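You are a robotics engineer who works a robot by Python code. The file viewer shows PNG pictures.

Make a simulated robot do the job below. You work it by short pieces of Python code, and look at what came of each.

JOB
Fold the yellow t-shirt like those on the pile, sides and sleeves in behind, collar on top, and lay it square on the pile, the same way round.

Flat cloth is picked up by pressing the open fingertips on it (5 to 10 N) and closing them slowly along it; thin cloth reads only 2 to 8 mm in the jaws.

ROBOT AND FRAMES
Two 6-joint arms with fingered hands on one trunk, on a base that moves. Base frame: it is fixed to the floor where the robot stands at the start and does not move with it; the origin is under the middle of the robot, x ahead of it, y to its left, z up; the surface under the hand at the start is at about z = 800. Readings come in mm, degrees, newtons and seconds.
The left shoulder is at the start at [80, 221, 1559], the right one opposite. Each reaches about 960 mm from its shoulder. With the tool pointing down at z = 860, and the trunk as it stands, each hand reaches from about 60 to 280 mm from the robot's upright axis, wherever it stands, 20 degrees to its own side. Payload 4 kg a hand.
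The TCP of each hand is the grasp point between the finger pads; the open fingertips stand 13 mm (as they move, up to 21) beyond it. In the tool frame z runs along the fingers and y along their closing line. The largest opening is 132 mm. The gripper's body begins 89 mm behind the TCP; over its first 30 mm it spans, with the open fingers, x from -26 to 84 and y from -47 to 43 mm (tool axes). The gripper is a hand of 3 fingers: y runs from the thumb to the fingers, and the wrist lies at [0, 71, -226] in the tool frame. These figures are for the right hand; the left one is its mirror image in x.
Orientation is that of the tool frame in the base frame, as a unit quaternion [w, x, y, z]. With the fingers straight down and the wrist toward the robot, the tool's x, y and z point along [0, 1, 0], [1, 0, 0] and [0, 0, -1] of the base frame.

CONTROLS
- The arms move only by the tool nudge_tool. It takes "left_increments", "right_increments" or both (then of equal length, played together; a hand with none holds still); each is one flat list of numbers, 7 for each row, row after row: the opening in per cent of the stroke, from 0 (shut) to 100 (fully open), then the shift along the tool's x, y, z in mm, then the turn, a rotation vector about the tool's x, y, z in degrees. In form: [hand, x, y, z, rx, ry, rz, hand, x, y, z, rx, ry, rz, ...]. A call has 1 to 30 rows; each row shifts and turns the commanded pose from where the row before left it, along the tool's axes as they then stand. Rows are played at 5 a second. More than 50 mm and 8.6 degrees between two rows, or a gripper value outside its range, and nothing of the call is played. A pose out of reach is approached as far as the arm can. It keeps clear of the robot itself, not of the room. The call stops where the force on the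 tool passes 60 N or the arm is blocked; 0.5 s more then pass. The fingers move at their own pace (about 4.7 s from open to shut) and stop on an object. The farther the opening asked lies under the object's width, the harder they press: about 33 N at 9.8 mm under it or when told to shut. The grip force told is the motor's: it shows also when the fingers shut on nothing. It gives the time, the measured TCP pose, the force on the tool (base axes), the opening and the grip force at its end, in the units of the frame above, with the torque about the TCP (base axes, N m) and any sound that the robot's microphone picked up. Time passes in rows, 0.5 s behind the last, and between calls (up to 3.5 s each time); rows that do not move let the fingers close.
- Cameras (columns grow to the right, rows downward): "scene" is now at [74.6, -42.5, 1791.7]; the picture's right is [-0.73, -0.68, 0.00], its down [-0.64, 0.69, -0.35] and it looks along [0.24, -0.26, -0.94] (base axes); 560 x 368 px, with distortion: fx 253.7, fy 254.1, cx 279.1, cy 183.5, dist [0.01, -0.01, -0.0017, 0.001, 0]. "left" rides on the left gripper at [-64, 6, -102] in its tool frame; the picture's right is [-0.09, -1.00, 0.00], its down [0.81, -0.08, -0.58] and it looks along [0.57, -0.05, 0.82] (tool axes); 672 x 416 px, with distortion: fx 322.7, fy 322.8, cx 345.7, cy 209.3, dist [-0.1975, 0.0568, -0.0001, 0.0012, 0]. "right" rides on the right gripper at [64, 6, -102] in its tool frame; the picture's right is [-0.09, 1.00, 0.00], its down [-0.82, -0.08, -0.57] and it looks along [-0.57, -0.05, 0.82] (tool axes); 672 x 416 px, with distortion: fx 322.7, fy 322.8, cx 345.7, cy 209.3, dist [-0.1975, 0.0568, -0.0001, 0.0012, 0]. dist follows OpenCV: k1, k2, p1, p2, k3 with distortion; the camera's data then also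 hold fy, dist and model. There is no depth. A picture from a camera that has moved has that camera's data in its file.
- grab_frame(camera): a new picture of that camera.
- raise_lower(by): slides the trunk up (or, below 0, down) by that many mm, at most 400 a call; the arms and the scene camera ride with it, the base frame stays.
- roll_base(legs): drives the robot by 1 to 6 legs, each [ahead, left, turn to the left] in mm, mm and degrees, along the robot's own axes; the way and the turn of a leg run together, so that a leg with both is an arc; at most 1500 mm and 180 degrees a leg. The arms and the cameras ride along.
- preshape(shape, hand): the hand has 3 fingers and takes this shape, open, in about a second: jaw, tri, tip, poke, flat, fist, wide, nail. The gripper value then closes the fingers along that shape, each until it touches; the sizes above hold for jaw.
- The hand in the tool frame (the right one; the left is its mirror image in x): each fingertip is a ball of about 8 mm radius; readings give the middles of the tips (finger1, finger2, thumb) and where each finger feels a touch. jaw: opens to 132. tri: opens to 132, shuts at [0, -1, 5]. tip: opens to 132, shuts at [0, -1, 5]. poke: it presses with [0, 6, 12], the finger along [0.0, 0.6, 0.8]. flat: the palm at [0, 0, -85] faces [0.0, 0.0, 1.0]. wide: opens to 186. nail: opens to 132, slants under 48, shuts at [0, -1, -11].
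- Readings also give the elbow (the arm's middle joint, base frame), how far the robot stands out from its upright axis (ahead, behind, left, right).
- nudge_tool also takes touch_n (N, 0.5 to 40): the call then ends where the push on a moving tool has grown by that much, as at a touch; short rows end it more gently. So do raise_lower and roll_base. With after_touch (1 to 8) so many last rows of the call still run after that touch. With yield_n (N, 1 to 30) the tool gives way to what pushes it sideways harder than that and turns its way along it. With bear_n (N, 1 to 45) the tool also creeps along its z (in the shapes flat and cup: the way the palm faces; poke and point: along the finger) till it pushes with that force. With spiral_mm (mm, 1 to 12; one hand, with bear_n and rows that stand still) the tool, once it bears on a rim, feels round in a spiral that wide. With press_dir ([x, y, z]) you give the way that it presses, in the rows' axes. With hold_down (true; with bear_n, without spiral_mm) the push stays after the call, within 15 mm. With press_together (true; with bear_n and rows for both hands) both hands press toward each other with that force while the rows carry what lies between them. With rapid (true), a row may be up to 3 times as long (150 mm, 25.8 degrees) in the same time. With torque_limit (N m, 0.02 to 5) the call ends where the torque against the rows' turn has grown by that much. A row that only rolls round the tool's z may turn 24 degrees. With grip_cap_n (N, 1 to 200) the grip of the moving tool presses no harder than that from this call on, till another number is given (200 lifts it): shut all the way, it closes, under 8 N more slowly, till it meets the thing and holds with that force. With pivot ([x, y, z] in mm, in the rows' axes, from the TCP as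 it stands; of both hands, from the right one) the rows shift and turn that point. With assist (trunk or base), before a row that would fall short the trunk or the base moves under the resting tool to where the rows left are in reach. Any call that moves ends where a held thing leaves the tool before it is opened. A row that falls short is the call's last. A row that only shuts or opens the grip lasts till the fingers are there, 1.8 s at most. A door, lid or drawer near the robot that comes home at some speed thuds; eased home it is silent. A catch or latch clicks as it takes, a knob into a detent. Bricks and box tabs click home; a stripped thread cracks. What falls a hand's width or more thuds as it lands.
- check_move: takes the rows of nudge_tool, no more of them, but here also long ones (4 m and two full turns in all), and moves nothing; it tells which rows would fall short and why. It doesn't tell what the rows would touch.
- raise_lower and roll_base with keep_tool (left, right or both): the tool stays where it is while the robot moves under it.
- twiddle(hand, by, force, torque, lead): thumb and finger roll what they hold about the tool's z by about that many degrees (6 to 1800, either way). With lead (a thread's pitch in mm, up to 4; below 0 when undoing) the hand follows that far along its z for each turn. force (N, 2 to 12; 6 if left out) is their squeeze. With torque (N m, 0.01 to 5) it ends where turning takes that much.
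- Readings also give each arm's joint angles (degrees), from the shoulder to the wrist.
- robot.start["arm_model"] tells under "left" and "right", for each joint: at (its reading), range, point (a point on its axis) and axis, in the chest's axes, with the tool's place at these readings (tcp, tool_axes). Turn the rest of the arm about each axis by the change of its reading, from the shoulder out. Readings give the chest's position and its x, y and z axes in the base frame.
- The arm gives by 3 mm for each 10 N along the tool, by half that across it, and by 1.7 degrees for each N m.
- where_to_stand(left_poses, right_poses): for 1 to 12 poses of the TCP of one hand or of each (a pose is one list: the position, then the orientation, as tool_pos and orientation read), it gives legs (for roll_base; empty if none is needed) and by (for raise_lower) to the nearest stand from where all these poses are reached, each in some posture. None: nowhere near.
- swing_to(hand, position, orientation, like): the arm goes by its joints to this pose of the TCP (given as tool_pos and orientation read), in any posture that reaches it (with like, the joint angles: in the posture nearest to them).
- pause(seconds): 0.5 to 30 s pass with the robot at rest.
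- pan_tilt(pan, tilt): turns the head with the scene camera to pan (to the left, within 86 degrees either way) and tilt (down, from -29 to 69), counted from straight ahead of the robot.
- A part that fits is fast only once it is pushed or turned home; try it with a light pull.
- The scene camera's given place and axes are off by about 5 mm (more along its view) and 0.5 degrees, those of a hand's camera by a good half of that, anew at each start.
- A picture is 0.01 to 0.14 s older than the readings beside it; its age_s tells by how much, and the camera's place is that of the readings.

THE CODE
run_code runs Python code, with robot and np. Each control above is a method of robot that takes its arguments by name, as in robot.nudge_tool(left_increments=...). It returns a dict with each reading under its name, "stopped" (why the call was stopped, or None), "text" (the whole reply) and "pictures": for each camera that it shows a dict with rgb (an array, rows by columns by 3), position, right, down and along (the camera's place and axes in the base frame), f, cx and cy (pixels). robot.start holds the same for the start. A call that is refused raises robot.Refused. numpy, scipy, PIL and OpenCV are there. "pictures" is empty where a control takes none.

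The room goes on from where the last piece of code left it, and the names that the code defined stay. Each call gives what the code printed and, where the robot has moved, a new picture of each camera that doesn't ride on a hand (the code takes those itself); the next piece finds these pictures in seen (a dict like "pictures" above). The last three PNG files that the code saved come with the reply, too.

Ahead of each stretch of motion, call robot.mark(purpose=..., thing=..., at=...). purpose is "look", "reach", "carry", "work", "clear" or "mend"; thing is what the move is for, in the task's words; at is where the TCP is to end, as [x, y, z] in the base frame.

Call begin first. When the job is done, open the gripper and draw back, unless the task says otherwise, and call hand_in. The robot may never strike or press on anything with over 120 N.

Request:
begin()

```text
The code runs in /workdir/runs/start0.
time_s: 0.0
left_tool_pos: [564.7, -56.7, 986.4]
left_orientation: [-0.001, 0.708, 0.707, -0.001]
left_wrist_force: [0.0, 0.0, 0.0]
left_ft_torque: [0.0, 0.0, 0.0]
left_finger_gap: 132.0
left_finger_force: 0.0
left_shape: jaw
left_fingertips: [[-11.6, 73.9, 5.6], [12.3, 74.0, 5.7], [-0.2, -75.0, 4.3]]
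left_joint angles: [-26.7, 44.1, 0.0, 35.1, 18.4, -114.7, 28.9]
left_elbow: [338.1, 92.0, 1316.0]
right_tool_pos: [600.2, -221.1, 942.3]
right_orientation: [-0.001, 0.707, 0.707, -0.001]
right_wrist_force: [0.0, 0.0, 0.0]
right_ft_torque: [0.0, 0.0, 0.0]
right_finger_gap: 132.0
right_finger_force: 0.0
right_shape: jaw
right_fingertips: [[12.1, 73.8, 5.5], [-12.3, 74.4, 4.5], [0.0, -74.7, 4.4]]
right_joint angles: [-0.1, 38.9, 0.0, 37.0, 0.0, -115.8, 0.0]
right_elbow: [345.0, -221.0, 1291.0]
trunk travel left (down, up): [-811.0, 29.0]
robot x, y, heading: [-0.3, 0.8, 0.2]
stands out: [730.0, 290.0, 320.0, 290.0]
chest position: [5.5, -1.3, 1558.6]
chest axes: [[1.0, 0.0, -0.0035], [0.0, 1.0, 0.0008], [0.0035, -0.0008, 1.0]]
head pan, tilt: [-47.0, 69.5]
at 0 s; pictures: scene
```

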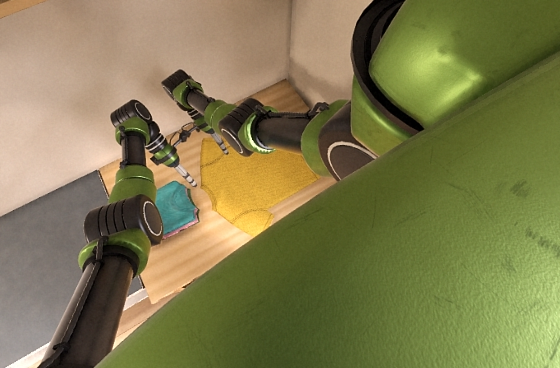

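```python
import cv2, numpy as np
from PIL import Image
print(robot.start.keys())
print(robot.start['arm_model'])
def save(p,name,s=2):
    im=Image.fromarray(p['rgb']); im=im.resize((im.width*s,im.height*s),Image.LANCZOS); im.save(name)
P={}
for c in ['scene','left','right']:
    r=robot.grab_frame(camera=c)
    p=r['pictures'][c]; P[c]=p
    print(c,{k:v for k,v in p.items() if k!='rgb'})
    save(p,c+'0.png',3 if c=='scene' else 2)
```

```text
dict_keys(['stopped', 'text', 'time_s', 'left_tool_pos', 'left_orientation', 'left_wrist_force', 'left_ft_torque', 'left_finger_gap', 'left_finger_force', 'left_shape', 'left_fingertips', 'left_joint angles', 'left_elbow', 'right_tool_pos', 'right_orientation', 'right_wrist_force', 'right_ft_torque', 'right_finger_gap', 'right_finger_force', 'right_shape', 'right_fingertips', 'right_joint angles', 'right_elbow', 'trunk travel left (down, up)', 'robot x, y, heading', 'stands out', 'chest position', 'chest axes', 'head pan, tilt', 'pictures', 'arm_model'])
{'left': {'at': [-26.65, 44.1, 0.0, 35.07, 18.43, -114.74, 28.95], 'range': [[-107.0, 107.0], [-66.0, 124.0], [0.0, 0.0], [2.0, 147.0], [-164.0, 164.0], [-115.0, 115.0], [-172.0, 172.0]], 'point': [[74.2, 222.2, 103.8], [74.5, 222.1, 0.2], [144.8, 186.9, -80.3], [333.0, 92.6, -241.7], [422.9, 47.5, -299.2], [627.2, -55.0, -342.1], [582.5, -55.0, -396.0]], 'axis': [[-0.0035, 0.0008, 1.0], [-0.4486, -0.8937, -0.0009], [0.0, 0.0, 0.0], [-0.4486, -0.8937, -0.0009], [-0.8785, 0.4408, 0.1845], [-0.3736, -0.8743, 0.3098], [0.6381, 0.0002, 0.7699]], 'slides': [False, False, False, False, False, False, False], 'tcp': [557.8, -55.1, -568.1], 'tool_axes': [[0.0011, 1.0, -0.0011], [1.0, -0.001, 0.0061], [0.0061, -0.0011, -1.0]]}, 'right': {'at': [-0.05, 38.86, 0.0, 37.03, 0.02, -115.8, 0.03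], 'range': [[-107.0, 107.0], [-66.0, 124.0], [0.0, 0.0], [2.0, 147.0], [-164.0, 164.0], [-115.0, 115.0], [-172.0, 172.0]], 'point': [[74.2, -219.5, 104.2], [74.5, -219.6, 0.6], [145.4, -219.6, -86.8], [340.3, -219.6, -266.7], [437.4, -219.5, -329.8], [663.2, -219.4, -385.7], [618.4, -219.4, -439.6]], 'axis': [[0.0035, -0.0008, -1.0], [0.0009, -1.0, 0.0008], [0.0, 0.0, 0.0], [0.0009, -1.0, 0.0008], [0.9707, 0.0007, -0.2403], [0.0008, -1.0, 0.0005], [-0.6388, -0.0009, -0.7693]], 'slides': [False, False, False, False, False, False, False], 'tcp': [593.6, -219.6, -611.7], 'tool_axes': [[-0.0004, 1.0, -0.0008], [1.0, 0.0004, 0.0051], [0.0051, -0.0008, -1.0]]}}
scene {'position': array([  74.6,  -42.5, 1791.7]), 'right': array([-0.7312, -0.6822,  0.002 ]), 'down': array([-0.6402,  0.6852, -0.3473]), 'along': array([ 0.2355, -0.2552, -0.9378]), 'f': 253.7, 'cx': 279.1, 'cy': 183.5, 'fy': 254.1, 'dist': array([ 0.01  , -0.01  , -0.0017,  0.001 ,  0.    ]), 'model': 'radial', 'age_s': 0.018}
left {'position': array([ 569.8, -120.5, 1088. ]), 'right': array([-9.959e-01, -9.050e-02, -9.000e-04]), 'down': array([-0.0745,  0.8152,  0.5743]), 'along': array([-0.0513,  0.572 , -0.8186]), 'f': 322.7, 'cx': 345.7, 'cy': 209.3, 'fy': 322.8, 'dist': array([-1.975e-01,  5.680e-02, -1.000e-04,  1.200e-03,  0.000e+00]), 'model': 'radial', 'age_s': 0.021}
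right {'position': array([ 605. , -156.5, 1044.7]), 'right': array([ 9.956e-01, -9.330e-02,  1.000e-04]), 'down': array([-0.0763, -0.8142,  0.5756]), 'along': array([-0.0536, -0.5731, -0.8177]), 'f': 322.7, 'cx': 345.7, 'cy': 209.3, 'fy': 322.8, 'dist': array([-1.975e-01,  5.680e-02, -1.000e-04,  1.200e-03,  0.000e+00]), 'model': 'radial', 'age_s': 0.035}
at 0 s; pictures: scene0.png, left0.png, right0.png
```

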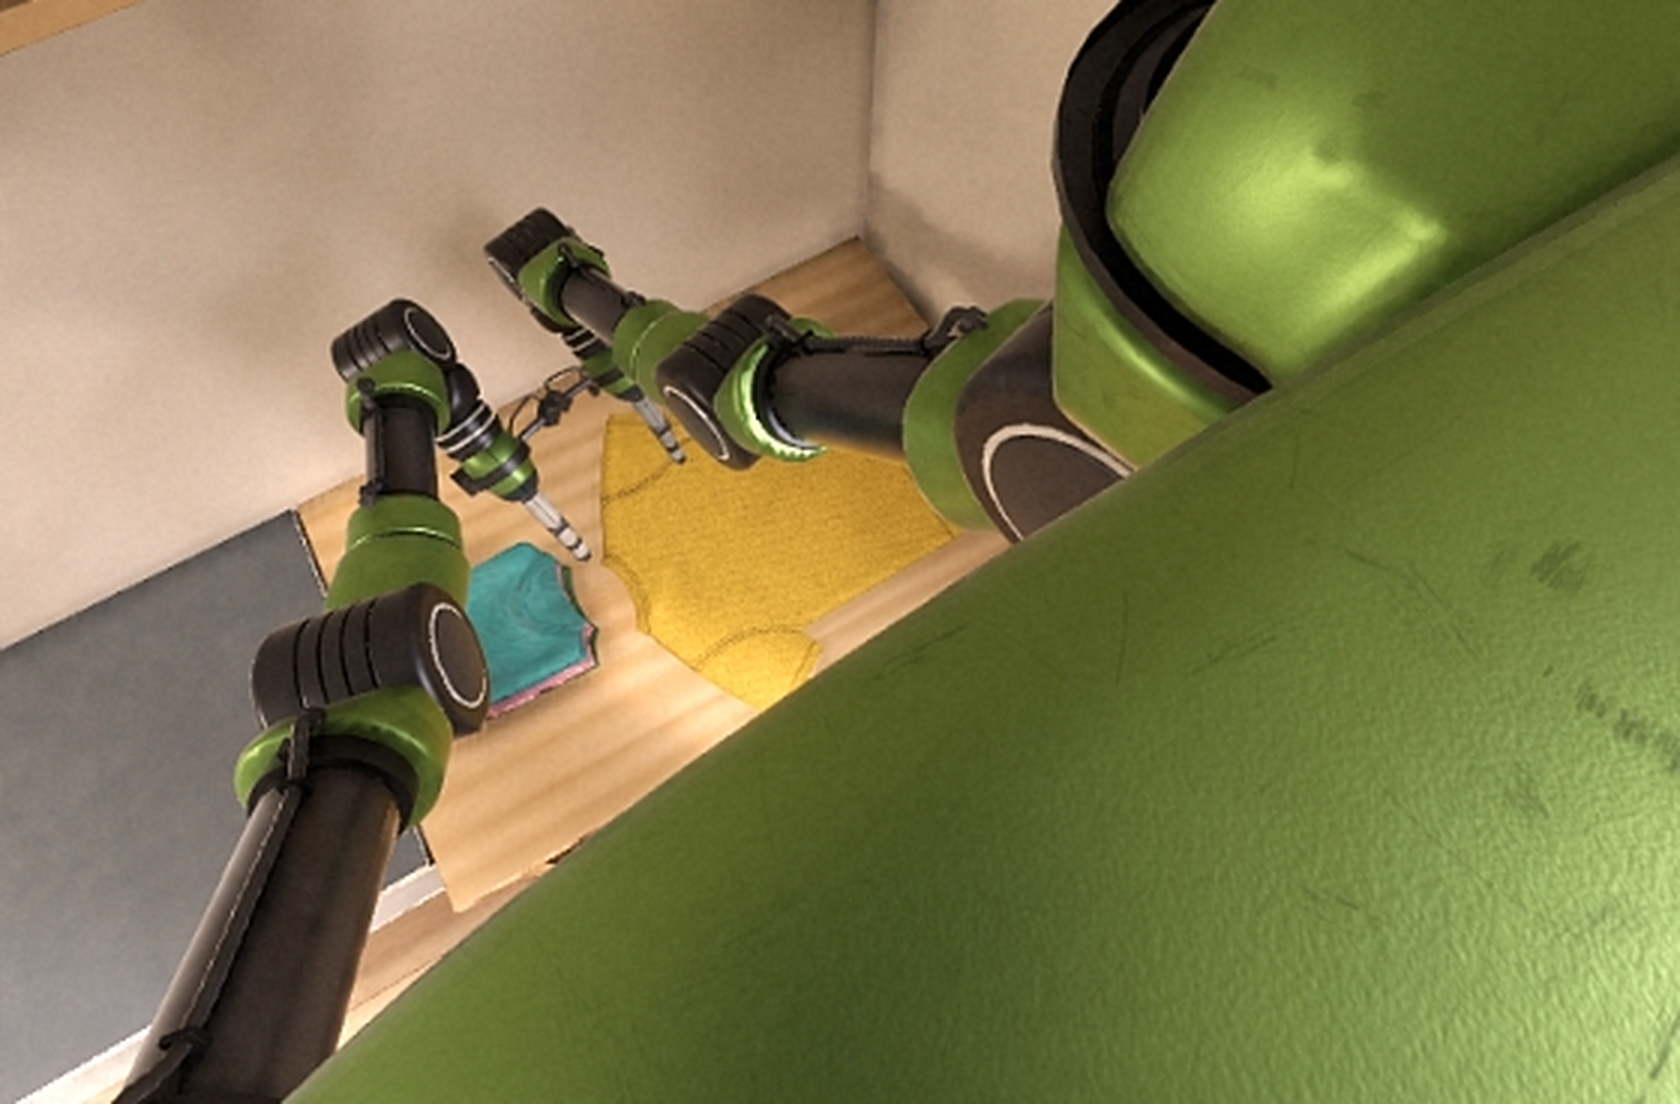

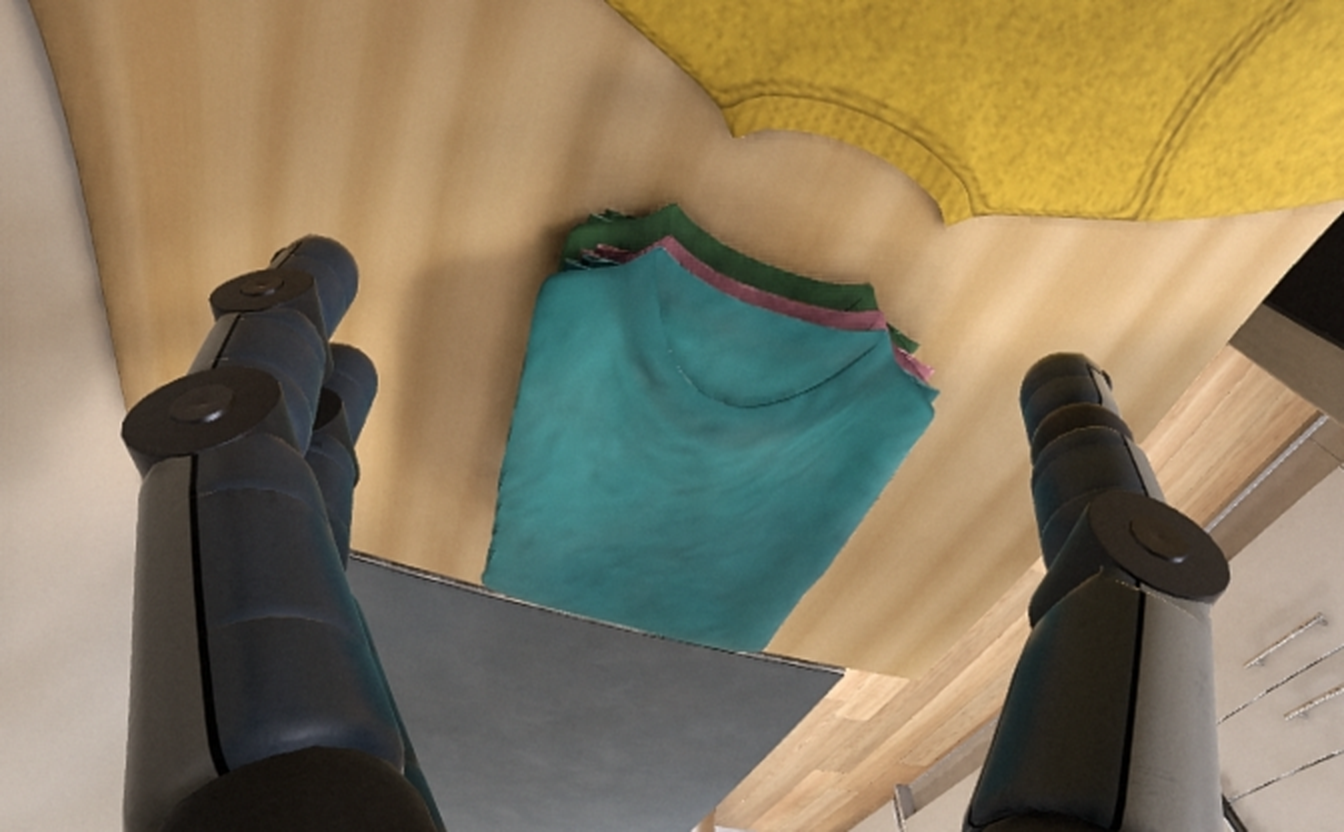

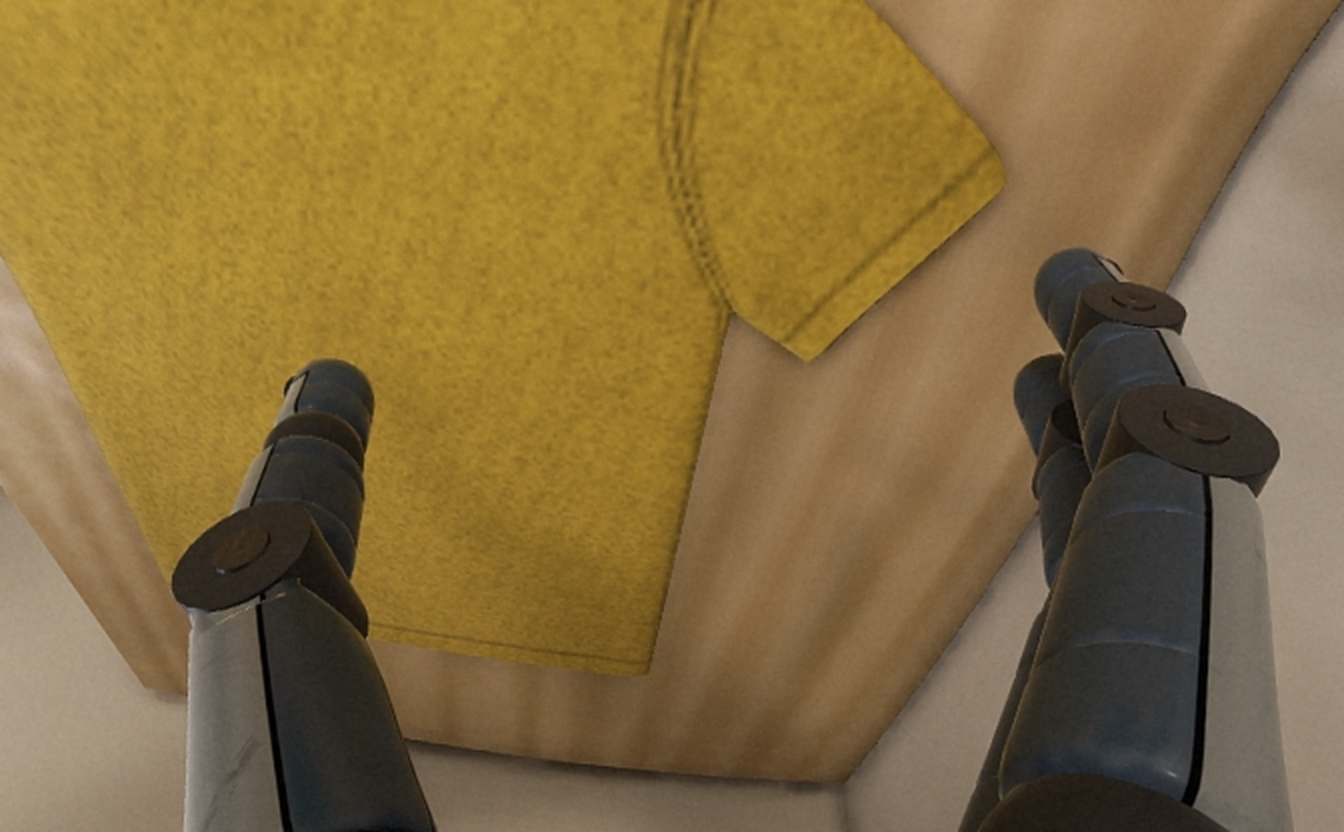

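```python
from PIL import ImageDraw
def proj(p,X):
    X=np.asarray(X,float); d=X-p['position']
    xc=d@p['right']; yc=d@p['down']; zc=d@p['along']
    zc2=np.where(zc>1e-3,zc,1e-3)
    x=xc/zc2; y=yc/zc2
    k1,k2,p1,p2,k3=p['dist']; r2=x*x+y*y
    rad=1+k1*r2+k2*r2**2+k3*r2**3
    xd=x*rad+2*p1*x*y+p2*(r2+2*x*x); yd=y*rad+p1*(r2+2*y*y)+2*p2*x*y
    u=p['f']*xd+p['cx']; v=p['fy']*yd+p['cy']
    bad=(zc<=1e-3)|(r2>3.0)
    return np.where(bad,-1e4,u),np.where(bad,-1e4,v)
def ray(p,u,v):
    K=np.array([[p['f'],0,p['cx']],[0,p['fy'],p['cy']],[0,0,1]])
    xy=cv2.undistortPointsIter(np.array([[[u,v]]],float),K,np.array(p['dist'],float),None,None,(3,100,1e-9))[0,0]
    d=xy[0]*p['right']+xy[1]*p['down']+p['along']
    return d/np.linalg.norm(d)
def hit(p,u,v,z=800):
    d=ray(p,u,v); t=(z-p['position'][2])/d[2]; return p['position']+t*d
def ortho(p,z=800,xr=(150,1000),yr=(-900,500),s=1.0,grid=True,name=None):
    # picture: up = +x, left = +y
    W=int((yr[1]-yr[0])*s); H=int((xr[1]-xr[0])*s)
    ys=yr[1]-(np.arange(W)+.5)/s; xs=xr[1]-(np.arange(H)+.5)/s
    Y,X=np.meshgrid(ys,xs)
    u,v=proj(p,np.stack([X,Y,np.full_like(X,z)],-1))
    im=cv2.remap(p['rgb'],u.astype(np.float32),v.astype(np.float32),cv2.INTER_CUBIC)
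    im=Image.fromarray(im)
    if grid:
        d=ImageDraw.Draw(im,'RGBA')
        st=grid if grid is not True else 100
        for x in range(int(np.ceil(xr[0]/st))*st,xr[1],st):
            r=(xr[1]-x)*s; d.line([(0,r),(W,r)],fill=(0,0,255,70)); d.text((2,r+1),str(x),fill=(255,255,255,255))
        for y in range(int(np.ceil(yr[0]/st))*st,yr[1],st):
            c=(yr[1]-y)*s; d.line([(c,0),(c,H)],fill=(0,0,255,70)); d.text((c+2,2),str(y),fill=(255,255,255,255))
    if name: im.save(name)
    return im
for c in P: ortho(P[c],name='o_'+c+'.png')
```

```text
at 0 s; pictures: o_scene.png, o_left.png, o_right.png
```

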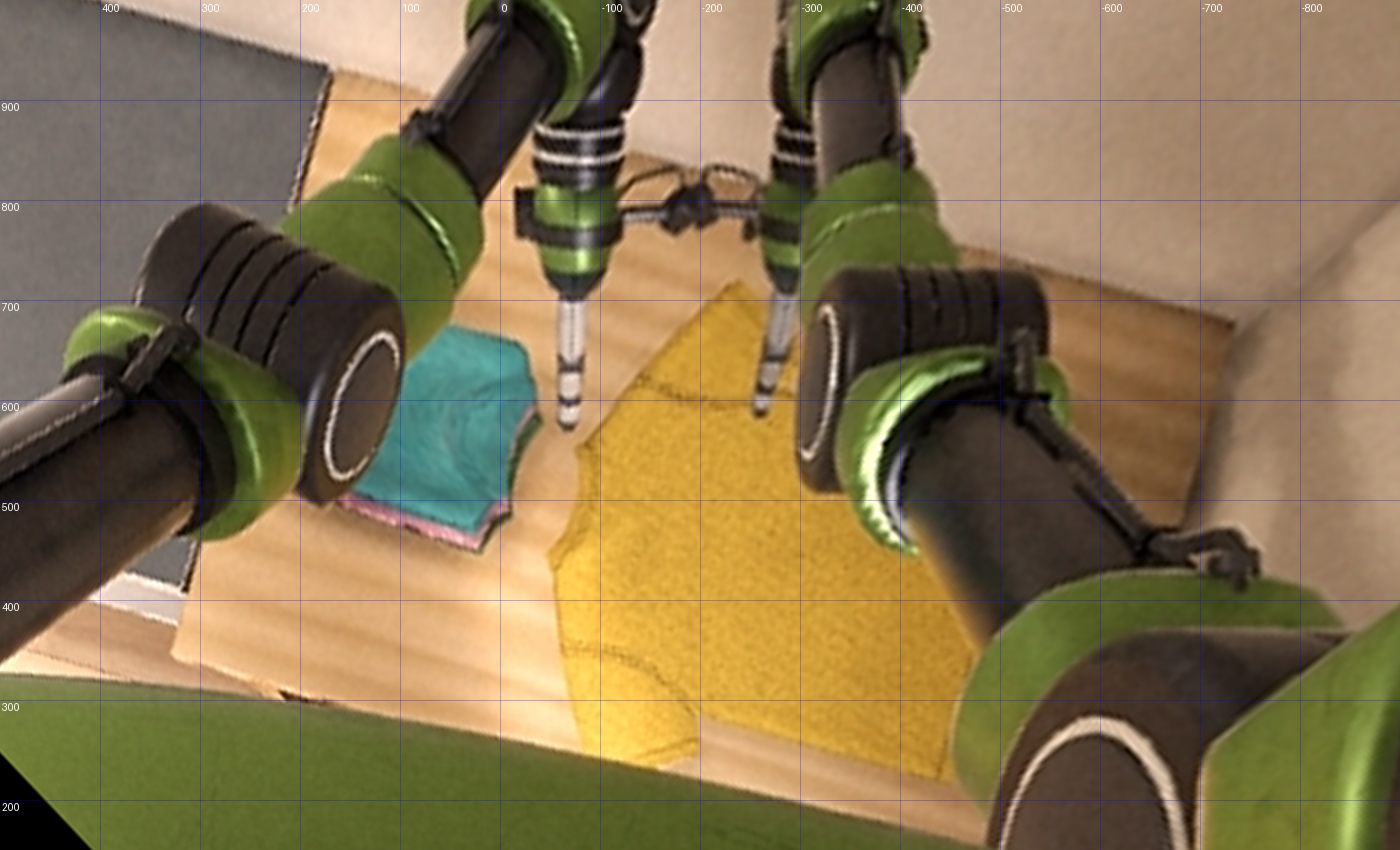

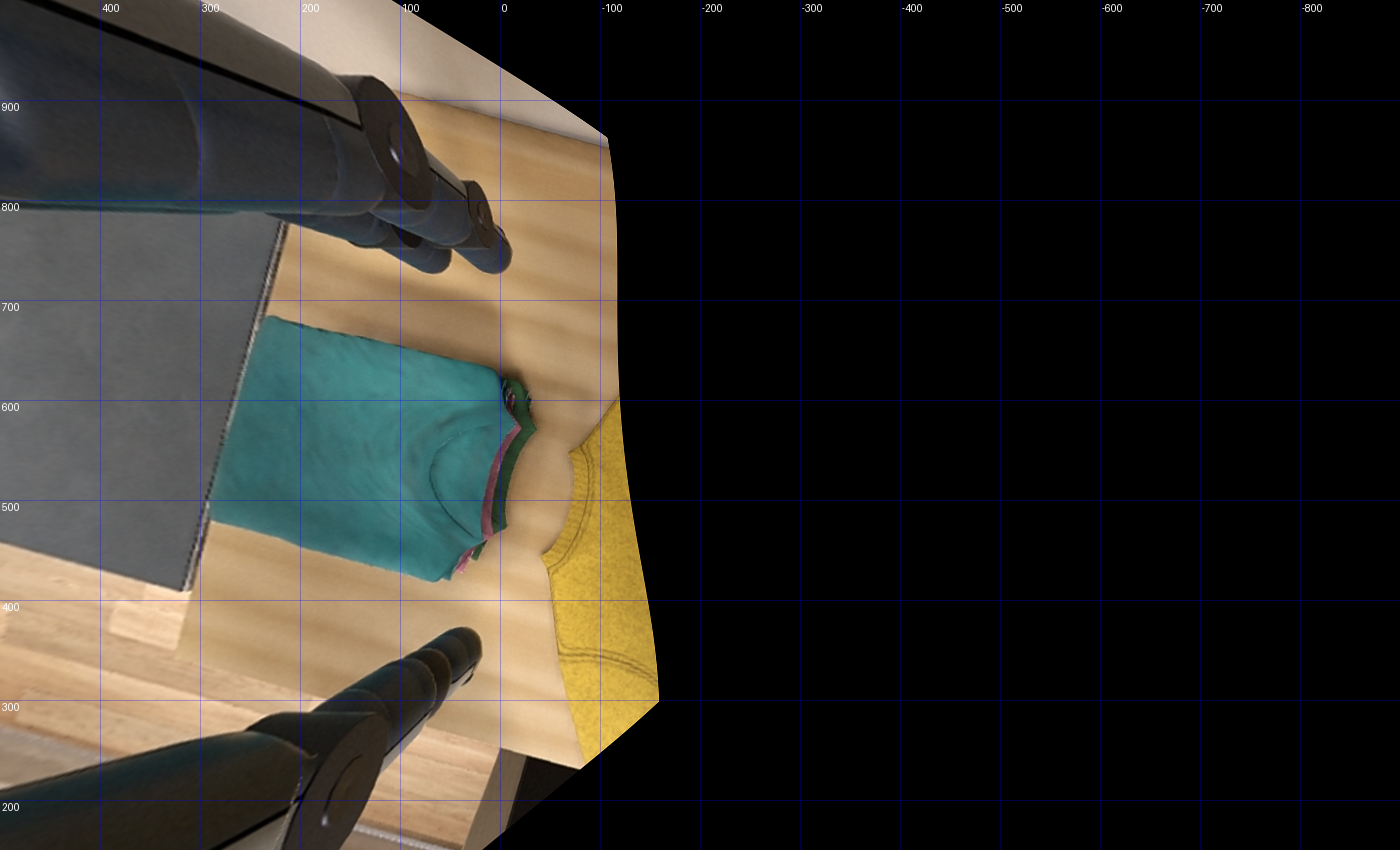

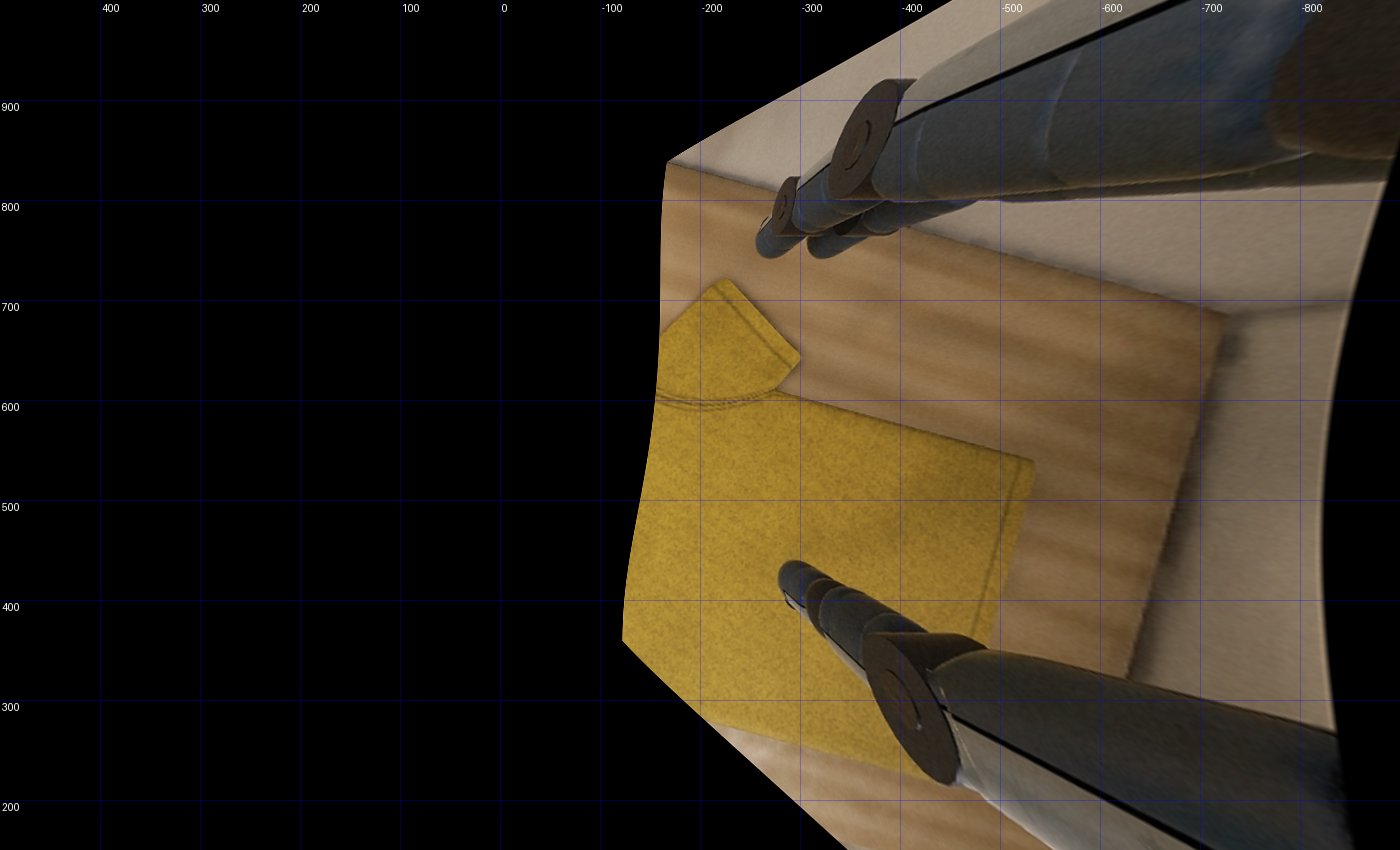

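```python
from scipy.spatial.transform import Rotation as Rot
from scipy.optimize import least_squares
def crop(p,box,s,name,step=10):
    im=Image.fromarray(p['rgb']).crop(box); im=im.resize((im.width*s,im.height*s),Image.BICUBIC)
    d=ImageDraw.Draw(im,'RGBA')
    for x in range((box[0]//step+1)*step,box[2],step):
        c=(x-box[0]+.5)*s; d.line([(c,0),(c,8)],fill=(0,0,255,255)); d.text((c+2,8),str(x),fill=(0,0,255,255))
    for y in range((box[1]//step+1)*step,box[3],step):
        c=(y-box[1]+.5)*s; d.line([(0,c),(8,c)],fill=(0,0,255,255)); d.text((10,c-5),str(y),fill=(0,0,255,255))
    im.save(name)
def avg(c,n=6):
    ps=[robot.grab_frame(camera=c)['pictures'][c] for i in range(n)]
    p=dict(ps[-1]); p['rgb']=np.mean([q['rgb'].astype(float) for q in ps],0).round().astype(np.uint8); return p
P={c:avg(c) for c in ['scene','left','right']}
crop(P['scene'],(140,125,330,250),8,'a.png')
crop(P['left'],(230,40,500,340),4,'b.png',20)
```

```text
at 0 s; pictures: a.png, b.png
```

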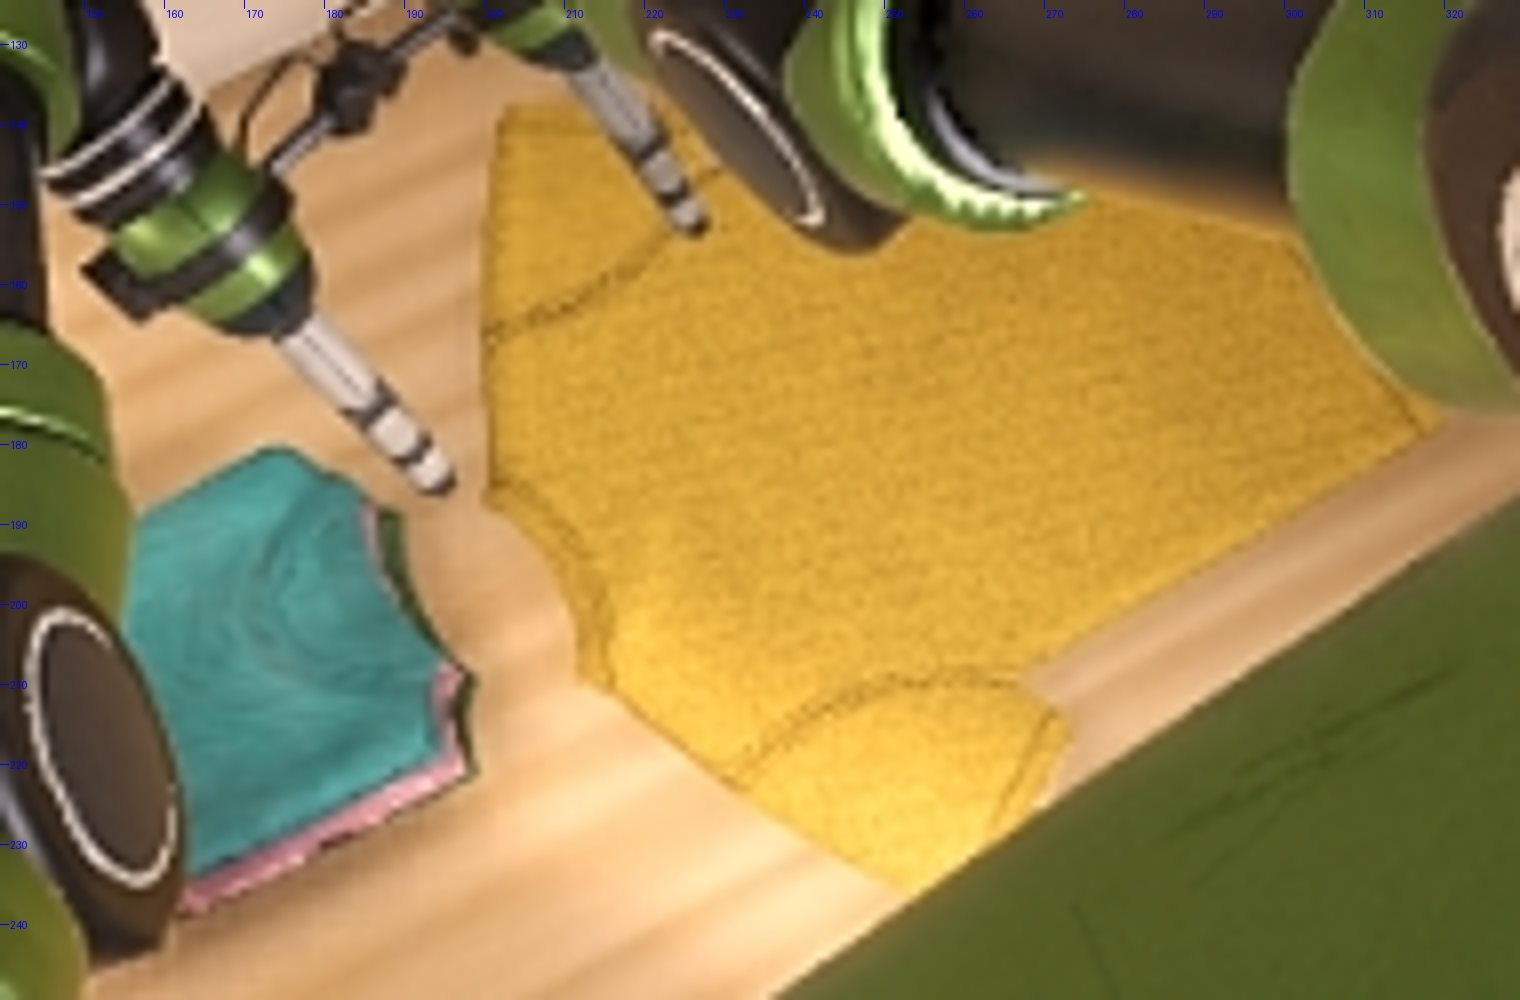

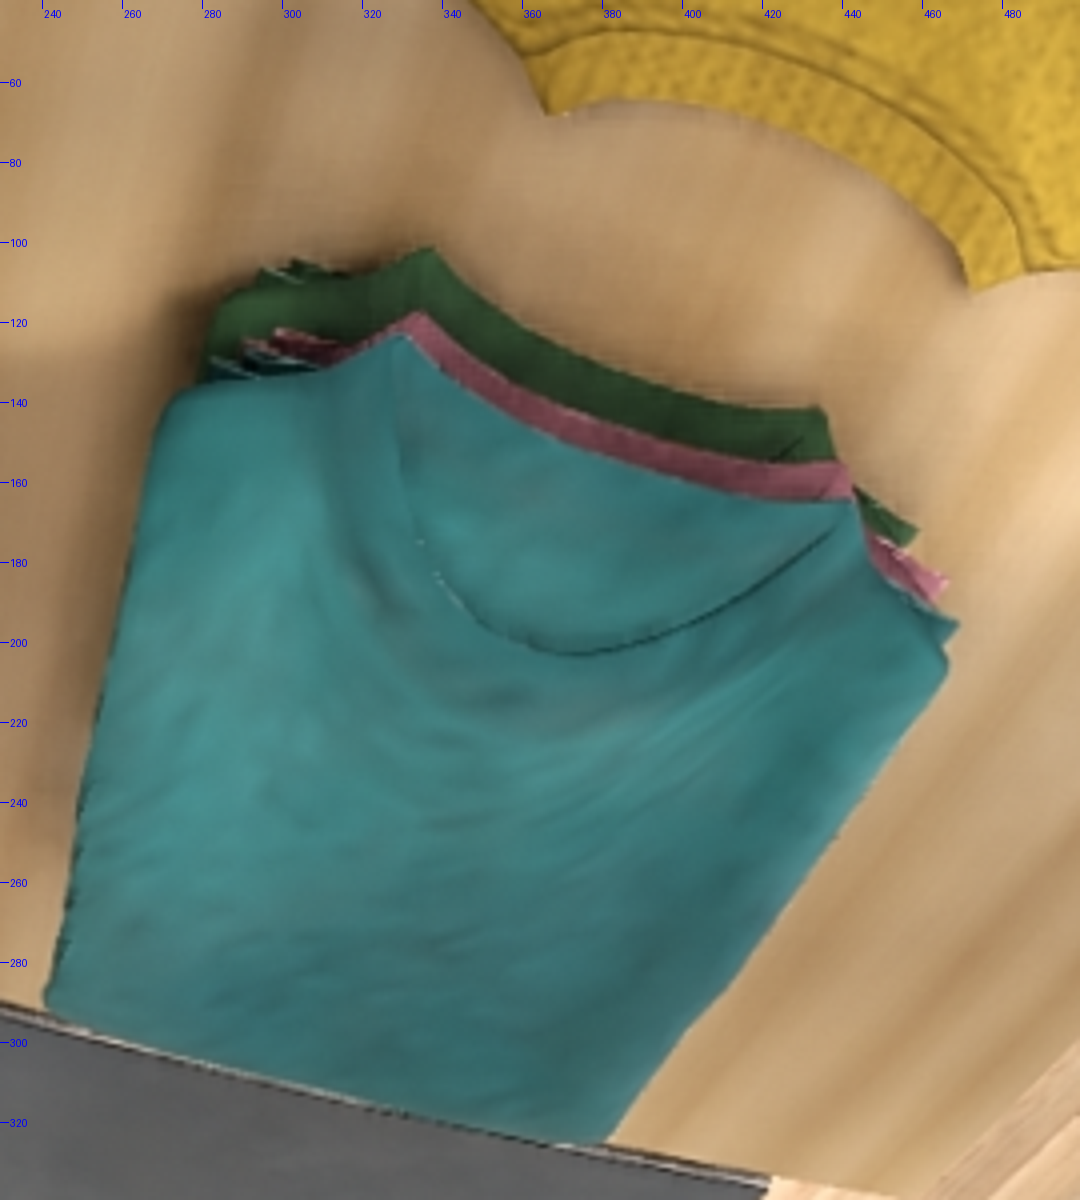

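```python
def tri(obs):
    A=np.zeros((3,3)); b=np.zeros(3)
    for p,u,v in obs:
        d=ray(p,u,v); M=np.eye(3)-np.outer(d,d); A+=M; b+=M@p['position']
    X=np.linalg.solve(A,b)
    e=[np.linalg.norm(np.cross(X-p['position'],ray(p,u,v))) for p,u,v in obs]
    return X.round(1),np.round(e,1)
S=lambda x,y:(P['scene'],140+x/8-.5,125+y/8-.5)
L=lambda x,y:(P['left'],230+x/4-.5,40+y/4-.5)
print('yellow collar far',tri([S(484,500),L(548,115)]))
print('yellow collar near',tri([S(578,682),L(972,292)]))
print('teal collar far',tri([S(365,497),L(403,334)]))
print('teal collar near',tri([S(435,682),L(853,500)]))
print('teal corner far',tri([S(283,447),L(168,402)]))
print('teal corner near',tri([S(440,752),L(948,665)]))
print('green collar near',tri([S(476,680),L(822,408)]))
print('green collar far',tri([S(402,513),L(432,247)]))
print('sleeve far tip',tri([S(500,104),(P['right'],997/2,160/2)]))
for z in (830,840,850):
    print(z,[hit(*L(*q),z=z).round(0) for q in [(168,402),(948,665),(45,1000),(605,1143),(403,334),(853,500)]])
# arm model
AM=robot.start['arm_model']
IDX=[0,1,3,4,5,6]
def fk(h,q):
    m=AM[h]; R=np.eye(3); t=np.zeros(3); pts=[]
    for i in range(7):
        if i==2: continue
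        a=np.array(m['axis'][i]); a=a/np.linalg.norm(a); p=np.array(m['point'][i])
        pts.append(R@p+t)
        Ri=Rot.from_rotvec(a*np.radians(q[i]-m['at'][i])).as_matrix()
        t=R@(p-Ri@p)+t; R=R@Ri
    T=np.array(m['tool_axes']).T
    U,_,V=np.linalg.svd(T); T=U@V
    return R@np.array(m['tcp'])+t, R@T, pts
def ik(h,pos,Rm,q0):
    m=AM[h]; lo=np.array([m['range'][i][0] for i in IDX]); hi=np.array([m['range'][i][1] for i in IDX])
    def full(x):
        q=np.zeros(7); q[IDX]=x; return q
    def f(x):
        p,R,_=fk(h,full(x)); return np.r_[p-pos,200*Rot.from_matrix(R@Rm.T).as_rotvec()]
    x0=np.clip(np.array(q0)[IDX],lo+.01,hi-.01)
    r=least_squares(f,x0,bounds=(lo,hi),xtol=1e-6,ftol=1e-6,max_nfev=60)
    return full(r.x),np.linalg.norm(r.fun)
print(fk('right',AM['right']['at']))
```

```text
yellow collar far (array([547.4, -73.8, 813.4]), array([3.1, 3.1]))
yellow collar near (array([444.2, -43.5, 803.1]), array([2.3, 2.3]))
teal collar far (array([573.2, -35.2, 850.3]), array([1.5, 1.5]))
teal collar near (array([476.8,  -1.3, 843.5]), array([2.9, 2.9]))
teal corner far (array([615. , -24.6, 865.9]), array([2.1, 2.1]))
teal corner near (array([447.3,  23.8, 857.1]), array([3.4, 3.4]))
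green collar near (array([477.3, -12. , 813. ]), array([0.2, 0.2]))
green collar far (array([569.4, -42.8, 817.9]), array([0.9, 0.9]))
sleeve far tip (array([ 725.3, -229.7,  790.7]), array([9.5, 9.5]))
830 [array([624.,  -7., 830.]), array([434.,  45., 830.]), array([672., 192., 830.]), array([489., 247., 830.]), array([574., -26., 830.]), array([470.,   2., 830.])]
840 [array([622., -12., 840.]), array([440.,  38., 840.]), array([668., 180., 840.]), array([492., 232., 840.]), array([574., -30., 840.]), array([474.,  -2., 840.])]
850 [array([620., -16., 850.]), array([445.,  32., 850.]), array([664., 168., 850.]), array([495., 218., 850.]), array([574., -34., 850.]), array([478.,  -7., 850.])]
(array([ 593.6, -219.6, -611.7]), array([[-3.97954679e-04,  9.99986915e-01,  5.10009163e-03],
       [ 9.99999600e-01,  4.02034597e-04, -7.98969297e-04],
       [-8.01009256e-04,  5.09977164e-03, -9.99986675e-01]]), [array([  74.2, -219.5,  104.2]), array([  74.5, -219.6,    0.6]), array([ 340.3, -219.6, -266.7]), array([ 437.4, -219.5, -329.8]), array([ 663.2, -219.4, -385.7]), array([ 618.4, -219.4, -439.6])])
at 0 s; pictures: none, as the robot has not moved
```

```python
R0=np.array([[0,1,0],[1,0,0],[0,0,-1.]]).T
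def Rz(a): return Rot.from_euler('z',a,degrees=True).as_matrix()
def Ry(a): return Rot.from_euler('y',a,degrees=True).as_matrix()
def Rx(a): return Rot.from_euler('x',a,degrees=True).as_matrix()
import time
t=time.time()
# robot frame; tilt>0: fingers point away from robot (wrist toward robot)
for cz in (1559,1480,1400,1320,1250):
  for tilt in (-30,-15,0,20,45):
    s=''
    q=AM['right']['at']
    for x in range(200,951,50):
        qq,e=ik('right',np.array([x-5,-180,805-cz]),Ry(-tilt)@R0,AM['right']['at'])
        s+=' %4d'%qq[5] if e<1 else '    .'
    print(cz,'%3d'%tilt,s)
print(list(range(200,951,50)),time.time()-t)
```

```text
1559 -30     .    .    .    .    .    .    .    .    .    .    .    .    .    .    .    .
1559 -15     .    .    .    . -108    .    .    .    .    .    .    .    .    .    .    .
1559   0  -106 -108 -109 -109 -107 -103    .    .    .    .    .    .    .    .    .    .
1559  20   -82  -86  -89  -91  -91  -91  -89  -84    .    .    .    .    .    .    .    .
1559  45   -52  -52  -55  -58  -60  -61  -62  -60  -57  -49    .    .    .    .    .    .
1480 -30     .    .    .    .    .    .    .    .    .    .    .    .    .    .    .    .
1480 -15     .    .    .    .    .    .    .    .    .    .    .    .    .    .    .    .
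1480   0     .    .    .    .    .    .    . -109    .    .    .    .    .    .    .    .
1480  20   -94  -98 -102 -104 -105 -105 -104 -101  -97  -87    .    .    .    .    .    .
1480  45   -63  -63  -67  -70  -73  -75  -76  -76  -74  -71  -65    .    .    .    .    .
1400 -30     .    .    .    .    .    .    .    .    .    .    .    .    .    .    .    .
1400 -15     .    .    .    .    .    .    . -112    .    .    .    .    .    .    .    .
1400   0     .    .    .    .    .    .    .    .    .    .    .    .    .    .    .    .
1400  20  -105 -111 -114    .    .    .    .    . -112 -107  -96    .    .    .    .    .
1400  45   -72  -73  -78  -82  -86  -88  -89  -89  -88  -86  -82  -76    .    .    .    .
1320 -30     .    .    .    .    .    .    .    .    .    .    .    .    .    .    .    .
1320 -15     .    .    .    .    .    .    .    .    .    .    .    .    .    .    .    .
1320   0     .    .    .    .    .    .    .    .    .    .    .    .    .    .    .    .
1320  20     .    .    .    .    .    .    .    .    .    . -114  -99    .    .    .    .
1320  45   -83  -85  -90  -95  -99 -102 -103 -103 -101  -99  -96  -91  -83    .    .    .
1250 -30     .    .    .    .    .    .    .    .    .    .    .    .    .    .    .    .
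1250 -15     .    .    .    .    .    .    .    .    .    .    .    .    .    .    .    .
1250   0     .    .    .    .    .    .    .    .    .    .    .    .    .    .    .    .
1250  20     .    .    .    .    .    .    .    .    .    .    .    .    .    .    .    .
1250  45     .    .    . -109 -112 -114    . -114 -113 -110 -107 -102  -95  -85    .    .
[200, 250, 300, 350, 400, 450, 500, 550, 600, 650, 700, 750, 800, 850, 900, 950] 5.341683864593506
at 0 s; pictures: none, as the robot has not moved
```

```python
# fast FK + damped IK
def rod(a,th):
    K=np.array([[0,-a[2],a[1]],[a[2],0,-a[0]],[-a[1],a[0],0]]); return np.eye(3)+np.sin(th)*K+(1-np.cos(th))*K@K
MM={}
for h in AM:
    m=AM[h]; T=np.array(m['tool_axes']).T; U,_,V=np.linalg.svd(T)
    MM[h]=dict(ax=[np.array(m['axis'][i])/np.linalg.norm(m['axis'][i]) for i in IDX],pt=[np.array(m['point'][i]) for i in IDX],at=np.array(m['at'])[IDX],
      lo=np.array([m['range'][i][0] for i in IDX]),hi=np.array([m['range'][i][1] for i in IDX]),T=U@V,tcp=np.array(m['tcp']))
def fk6(h,q):
    m=MM[h]; R=np.eye(3); t=np.zeros(3); ps=[]; ax=[]
    for i in range(6):
        ps.append(R@m['pt'][i]+t); ax.append(R@m['ax'][i])
        Ri=rod(m['ax'][i],np.radians(q[i]-m['at'][i])); t=R@(m['pt'][i]-Ri@m['pt'][i])+t; R=R@Ri
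    return R@m['tcp']+t,R@m['T'],np.array(ps),np.array(ax)
def ik6(h,pos,Rm,q0,n=40):
    m=MM[h]; q=np.clip(np.array(q0,float),m['lo'],m['hi'])
    for it in range(n):
        p,R,ps,ax=fk6(h,q)
        e=np.r_[pos-p,200*cv2.Rodrigues(Rm@R.T)[0].ravel()]
        if np.linalg.norm(e)<.2: break
        J=np.vstack([np.cross(ax,p-ps).T,200*ax.T])
        dq=np.degrees(J.T@np.linalg.solve(J@J.T+100*np.eye(6),e))
        dq*=min(1,25/np.abs(dq).max())
        q=np.clip(q+dq,m['lo'],m['hi'])
    return q,np.linalg.norm(e)
t=time.time()
xs=list(range(200,901,50))
print(xs)
for cz in (1520,1440,1360,1280):
  for yaw in (-150,-120,-90,-45,45,90,120,150):
    s=''
    for x in xs:
        qq,e=ik6('right',np.array([x-5,-180,805-cz]),Rz(yaw)@R0,[0,20,60,-np.sign(yaw)*0,-70,-yaw])
        if e>1: qq,e=ik6('right',np.array([x-5,-180,805-cz]),Rz(yaw)@R0,[0,20,60,0,-70,yaw])
        s+=' %4d/%4d'%(qq[4],qq[5]) if e<1 else '     .    '
    print(cz,'%4d'%yaw,s)
print(time.time()-t)
```

```text
[200, 250, 300, 350, 400, 450, 500, 550, 600, 650, 700, 750, 800, 850, 900]
1520 -150   -30/ 130  -34/ 131  -38/ 133  -41/ 135  -43/ 136  -44/ 136  -43/ 136  -42/ 135  -39/ 132  -33/ 126     .         .         .         .         .    
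1520 -120   -61/  84  -61/  92  -62/  96  -63/  99  -63/ 101  -63/ 102  -62/ 101  -60/ 100  -56/  96     .         .         .         .         .         .    
1520  -90   -82/  65  -82/  70  -83/  74  -83/  76  -83/  77  -82/  77  -80/  76  -77/  74  -69/  67     .         .         .         .         .         .    
1520  -45  -102/  40 -104/  42 -106/  43 -106/  44 -106/  44 -104/  43 -100/  41  -91/  37     .         .         .         .         .         .         .    
1520   45  -111/ -17 -112/ -23 -112/ -28 -112/ -30 -110/ -32 -108/ -33 -103/ -32  -90/ -28     .         .         .         .         .         .         .    
1520   90  -100/ -44  -97/ -54  -95/ -60  -93/ -64  -91/ -67  -89/ -68  -86/ -68  -82/ -66     .         .         .         .         .         .         .    
1520  120   -86/ -61  -80/ -72  -77/ -80  -75/ -85  -73/ -89  -71/ -91  -69/ -92  -66/ -91  -61/ -88     .         .         .         .         .         .    
1520  150   -67/ -79  -58/ -95  -54/-105  -53/-112  -52/-117  -51/-120  -50/-122  -47/-122  -44/-120  -37/-113     .         .         .         .         .    
1440 -150   -39/ 139  -45/ 140  -49/ 141  -52/ 142  -55/ 143  -56/ 144  -56/ 144  -55/ 143  -53/ 142  -50/ 140  -44/ 136     .         .         .         .    
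1440 -120   -69/  93  -70/ 100  -71/ 105  -73/ 108  -73/ 110  -74/ 111  -73/ 111  -71/ 110  -69/ 109  -65/ 105  -56/  97     .         .         .         .    
1440  -90   -91/  72  -92/  78  -93/  82  -94/  84  -94/  86  -93/  86  -92/  86  -89/  85  -86/  82  -79/  77     .         .         .         .         .    
1440  -45  -113/  46     .         .         .         .         .     -114/  49 -111/  47 -103/  43     .         .         .         .         .         .    
1440   45      .         .         .         .         .         .         .     -114/ -38 -105/ -35     .         .         .         .         .         .    
1440   90  -110/ -51 -107/ -61 -105/ -68 -104/ -72 -102/ -75 -100/ -77  -98/ -77  -95/ -77  -90/ -75  -82/ -69     .         .         .         .         .    
1440  120   -95/ -68  -90/ -80  -86/ -88  -85/ -94  -83/ -98  -82/-100  -80/-101  -77/-101  -74/-100  -69/ -97  -55/ -85     .         .         .         .    
1440  150   -75/ -87  -67/-103  -64/-114  -63/-121  -63/-126  -62/-129  -62/-130  -60/-131  -57/-131  -53/-130  -47/-125     .         .         .         .    
1360 -150   -48/ 145  -55/ 145  -61/ 147  -65/ 148  -67/ 149  -68/ 149  -69/ 149  -68/ 149  -66/ 148  -63/ 146  -58/ 144  -51/ 140     .         .         .    
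1360 -120   -78/ 100  -79/ 108  -81/ 113  -83/ 116  -84/ 118  -84/ 119  -84/ 119  -82/ 118  -80/ 117  -77/ 115  -71/ 111  -61/ 102     .         .         .    
1360  -90  -101/  80 -102/  86 -103/  90 -104/  93 -104/  95 -103/  95 -102/  95 -100/  93  -97/  91  -92/  88  -85/  82     .         .         .         .    
1360  -45      .         .         .         .         .         .         .         .         .     -110/  47     .         .         .         .         .    
1360   45      .         .         .         .         .         .         .         .         .     -111/ -39     .         .         .         .         .    
1360   90      .         .         .     -114/ -81 -113/ -84 -111/ -86 -108/ -86 -105/ -86 -102/ -84  -96/ -81  -87/ -74     .         .         .         .    
1360  120  -105/ -76  -99/ -89  -96/ -97  -95/-103  -94/-106  -92/-109  -90/-110  -88/-110  -85/-109  -81/-107  -75/-104     .         .         .         .    
1360  150   -84/ -95  -76/-111  -74/-122  -74/-128  -74/-133  -74/-135  -73/-137  -72/-138  -69/-138  -66/-137  -61/-135  -53/-131     .         .         .    
1280 -150      .         .      -74/ 152  -78/ 153  -81/ 154  -82/ 154  -81/ 154  -80/ 153  -78/ 152  -75/ 151  -70/ 149  -64/ 147  -54/ 142     .         .    
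1280 -120      .      -91/ 117  -93/ 122  -95/ 125  -96/ 126  -96/ 127  -95/ 127  -93/ 126  -90/ 124  -87/ 122  -82/ 119  -76/ 114     .         .         .    
1280  -90  -111/  89 -113/  96 -114/ 101 -114/ 103 -114/ 105 -113/ 105 -112/ 104 -109/ 102 -106/ 100 -102/  97  -97/  92  -86/  83     .         .         .    
1280  -45      .         .         .         .         .         .         .         .         .         .     -111/  48     .         .         .         .    
1280   45      .         .         .         .         .         .         .         .         .         .     -109/ -38     .         .         .         .    
1280   90      .         .         .         .         .         .         .         .     -111/ -93 -107/ -90 -100/ -85     .         .         .         .    
1280  120      .     -110/ -99 -107/-107 -106/-112 -104/-115 -103/-117 -101/-118  -98/-118  -95/-117  -91/-115  -86/-112  -78/-108     .         .         .    
1280  150      .      -88/-120  -87/-130  -87/-136  -87/-140  -87/-142  -85/-143  -84/-144  -81/-143  -77/-143  -73/-141  -66/-139  -56/-134     .         .    
2.4855432510375977
at 0 s; pictures: none, as the robot has not moved
```

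```python
TH=-15.1
RT=Rz(TH)
def T2B(p): return RT@np.array(p,float)
def B2T(p): return RT.T@np.array(p,float)
for z in (0,100,200,300):
    print(z,[hit(P['left'],u/2,v/2,z).round(0)[:2] for u,v in [(1230,342),(1262,300),(1340,210),(1340,415),(1340,362)]])
Image.fromarray(P['left']['rgb']).crop((440,60,672,416)).resize((232*3,356*3),Image.BICUBIC).save('a.png')
def orthoT(p,z=800,vr=(200,880),ur=(-580,420),s=1.5,grid=50,name=None):
    q=dict(p)
    for k in ('position','right','down','along'): q[k]=B2T(p[k])
    return ortho(q,z,vr,ur,s,grid,name)
orthoT(P['scene'],z=802,name='b.png'); orthoT(P['right'],z=802,name='c.png')
```

```text
0 [array([-640.,  332.]), array([-660.,  229.]), array([-706.,   33.]), array([-1076.,   485.]), array([-962.,  347.])]
100 [array([-529.,  290.]), array([-547.,  197.]), array([-589.,   18.]), array([-925.,  429.]), array([-821.,  304.])]
200 [array([-418.,  249.]), array([-434.,  165.]), array([-472.,    4.]), array([-773.,  374.]), array([-680.,  261.])]
300 [array([-307.,  207.]), array([-321.,  132.]), array([-354.,  -10.]), array([-622.,  318.]), array([-540.,  218.])]
at 0 s; pictures: a.png, b.png, c.png
```

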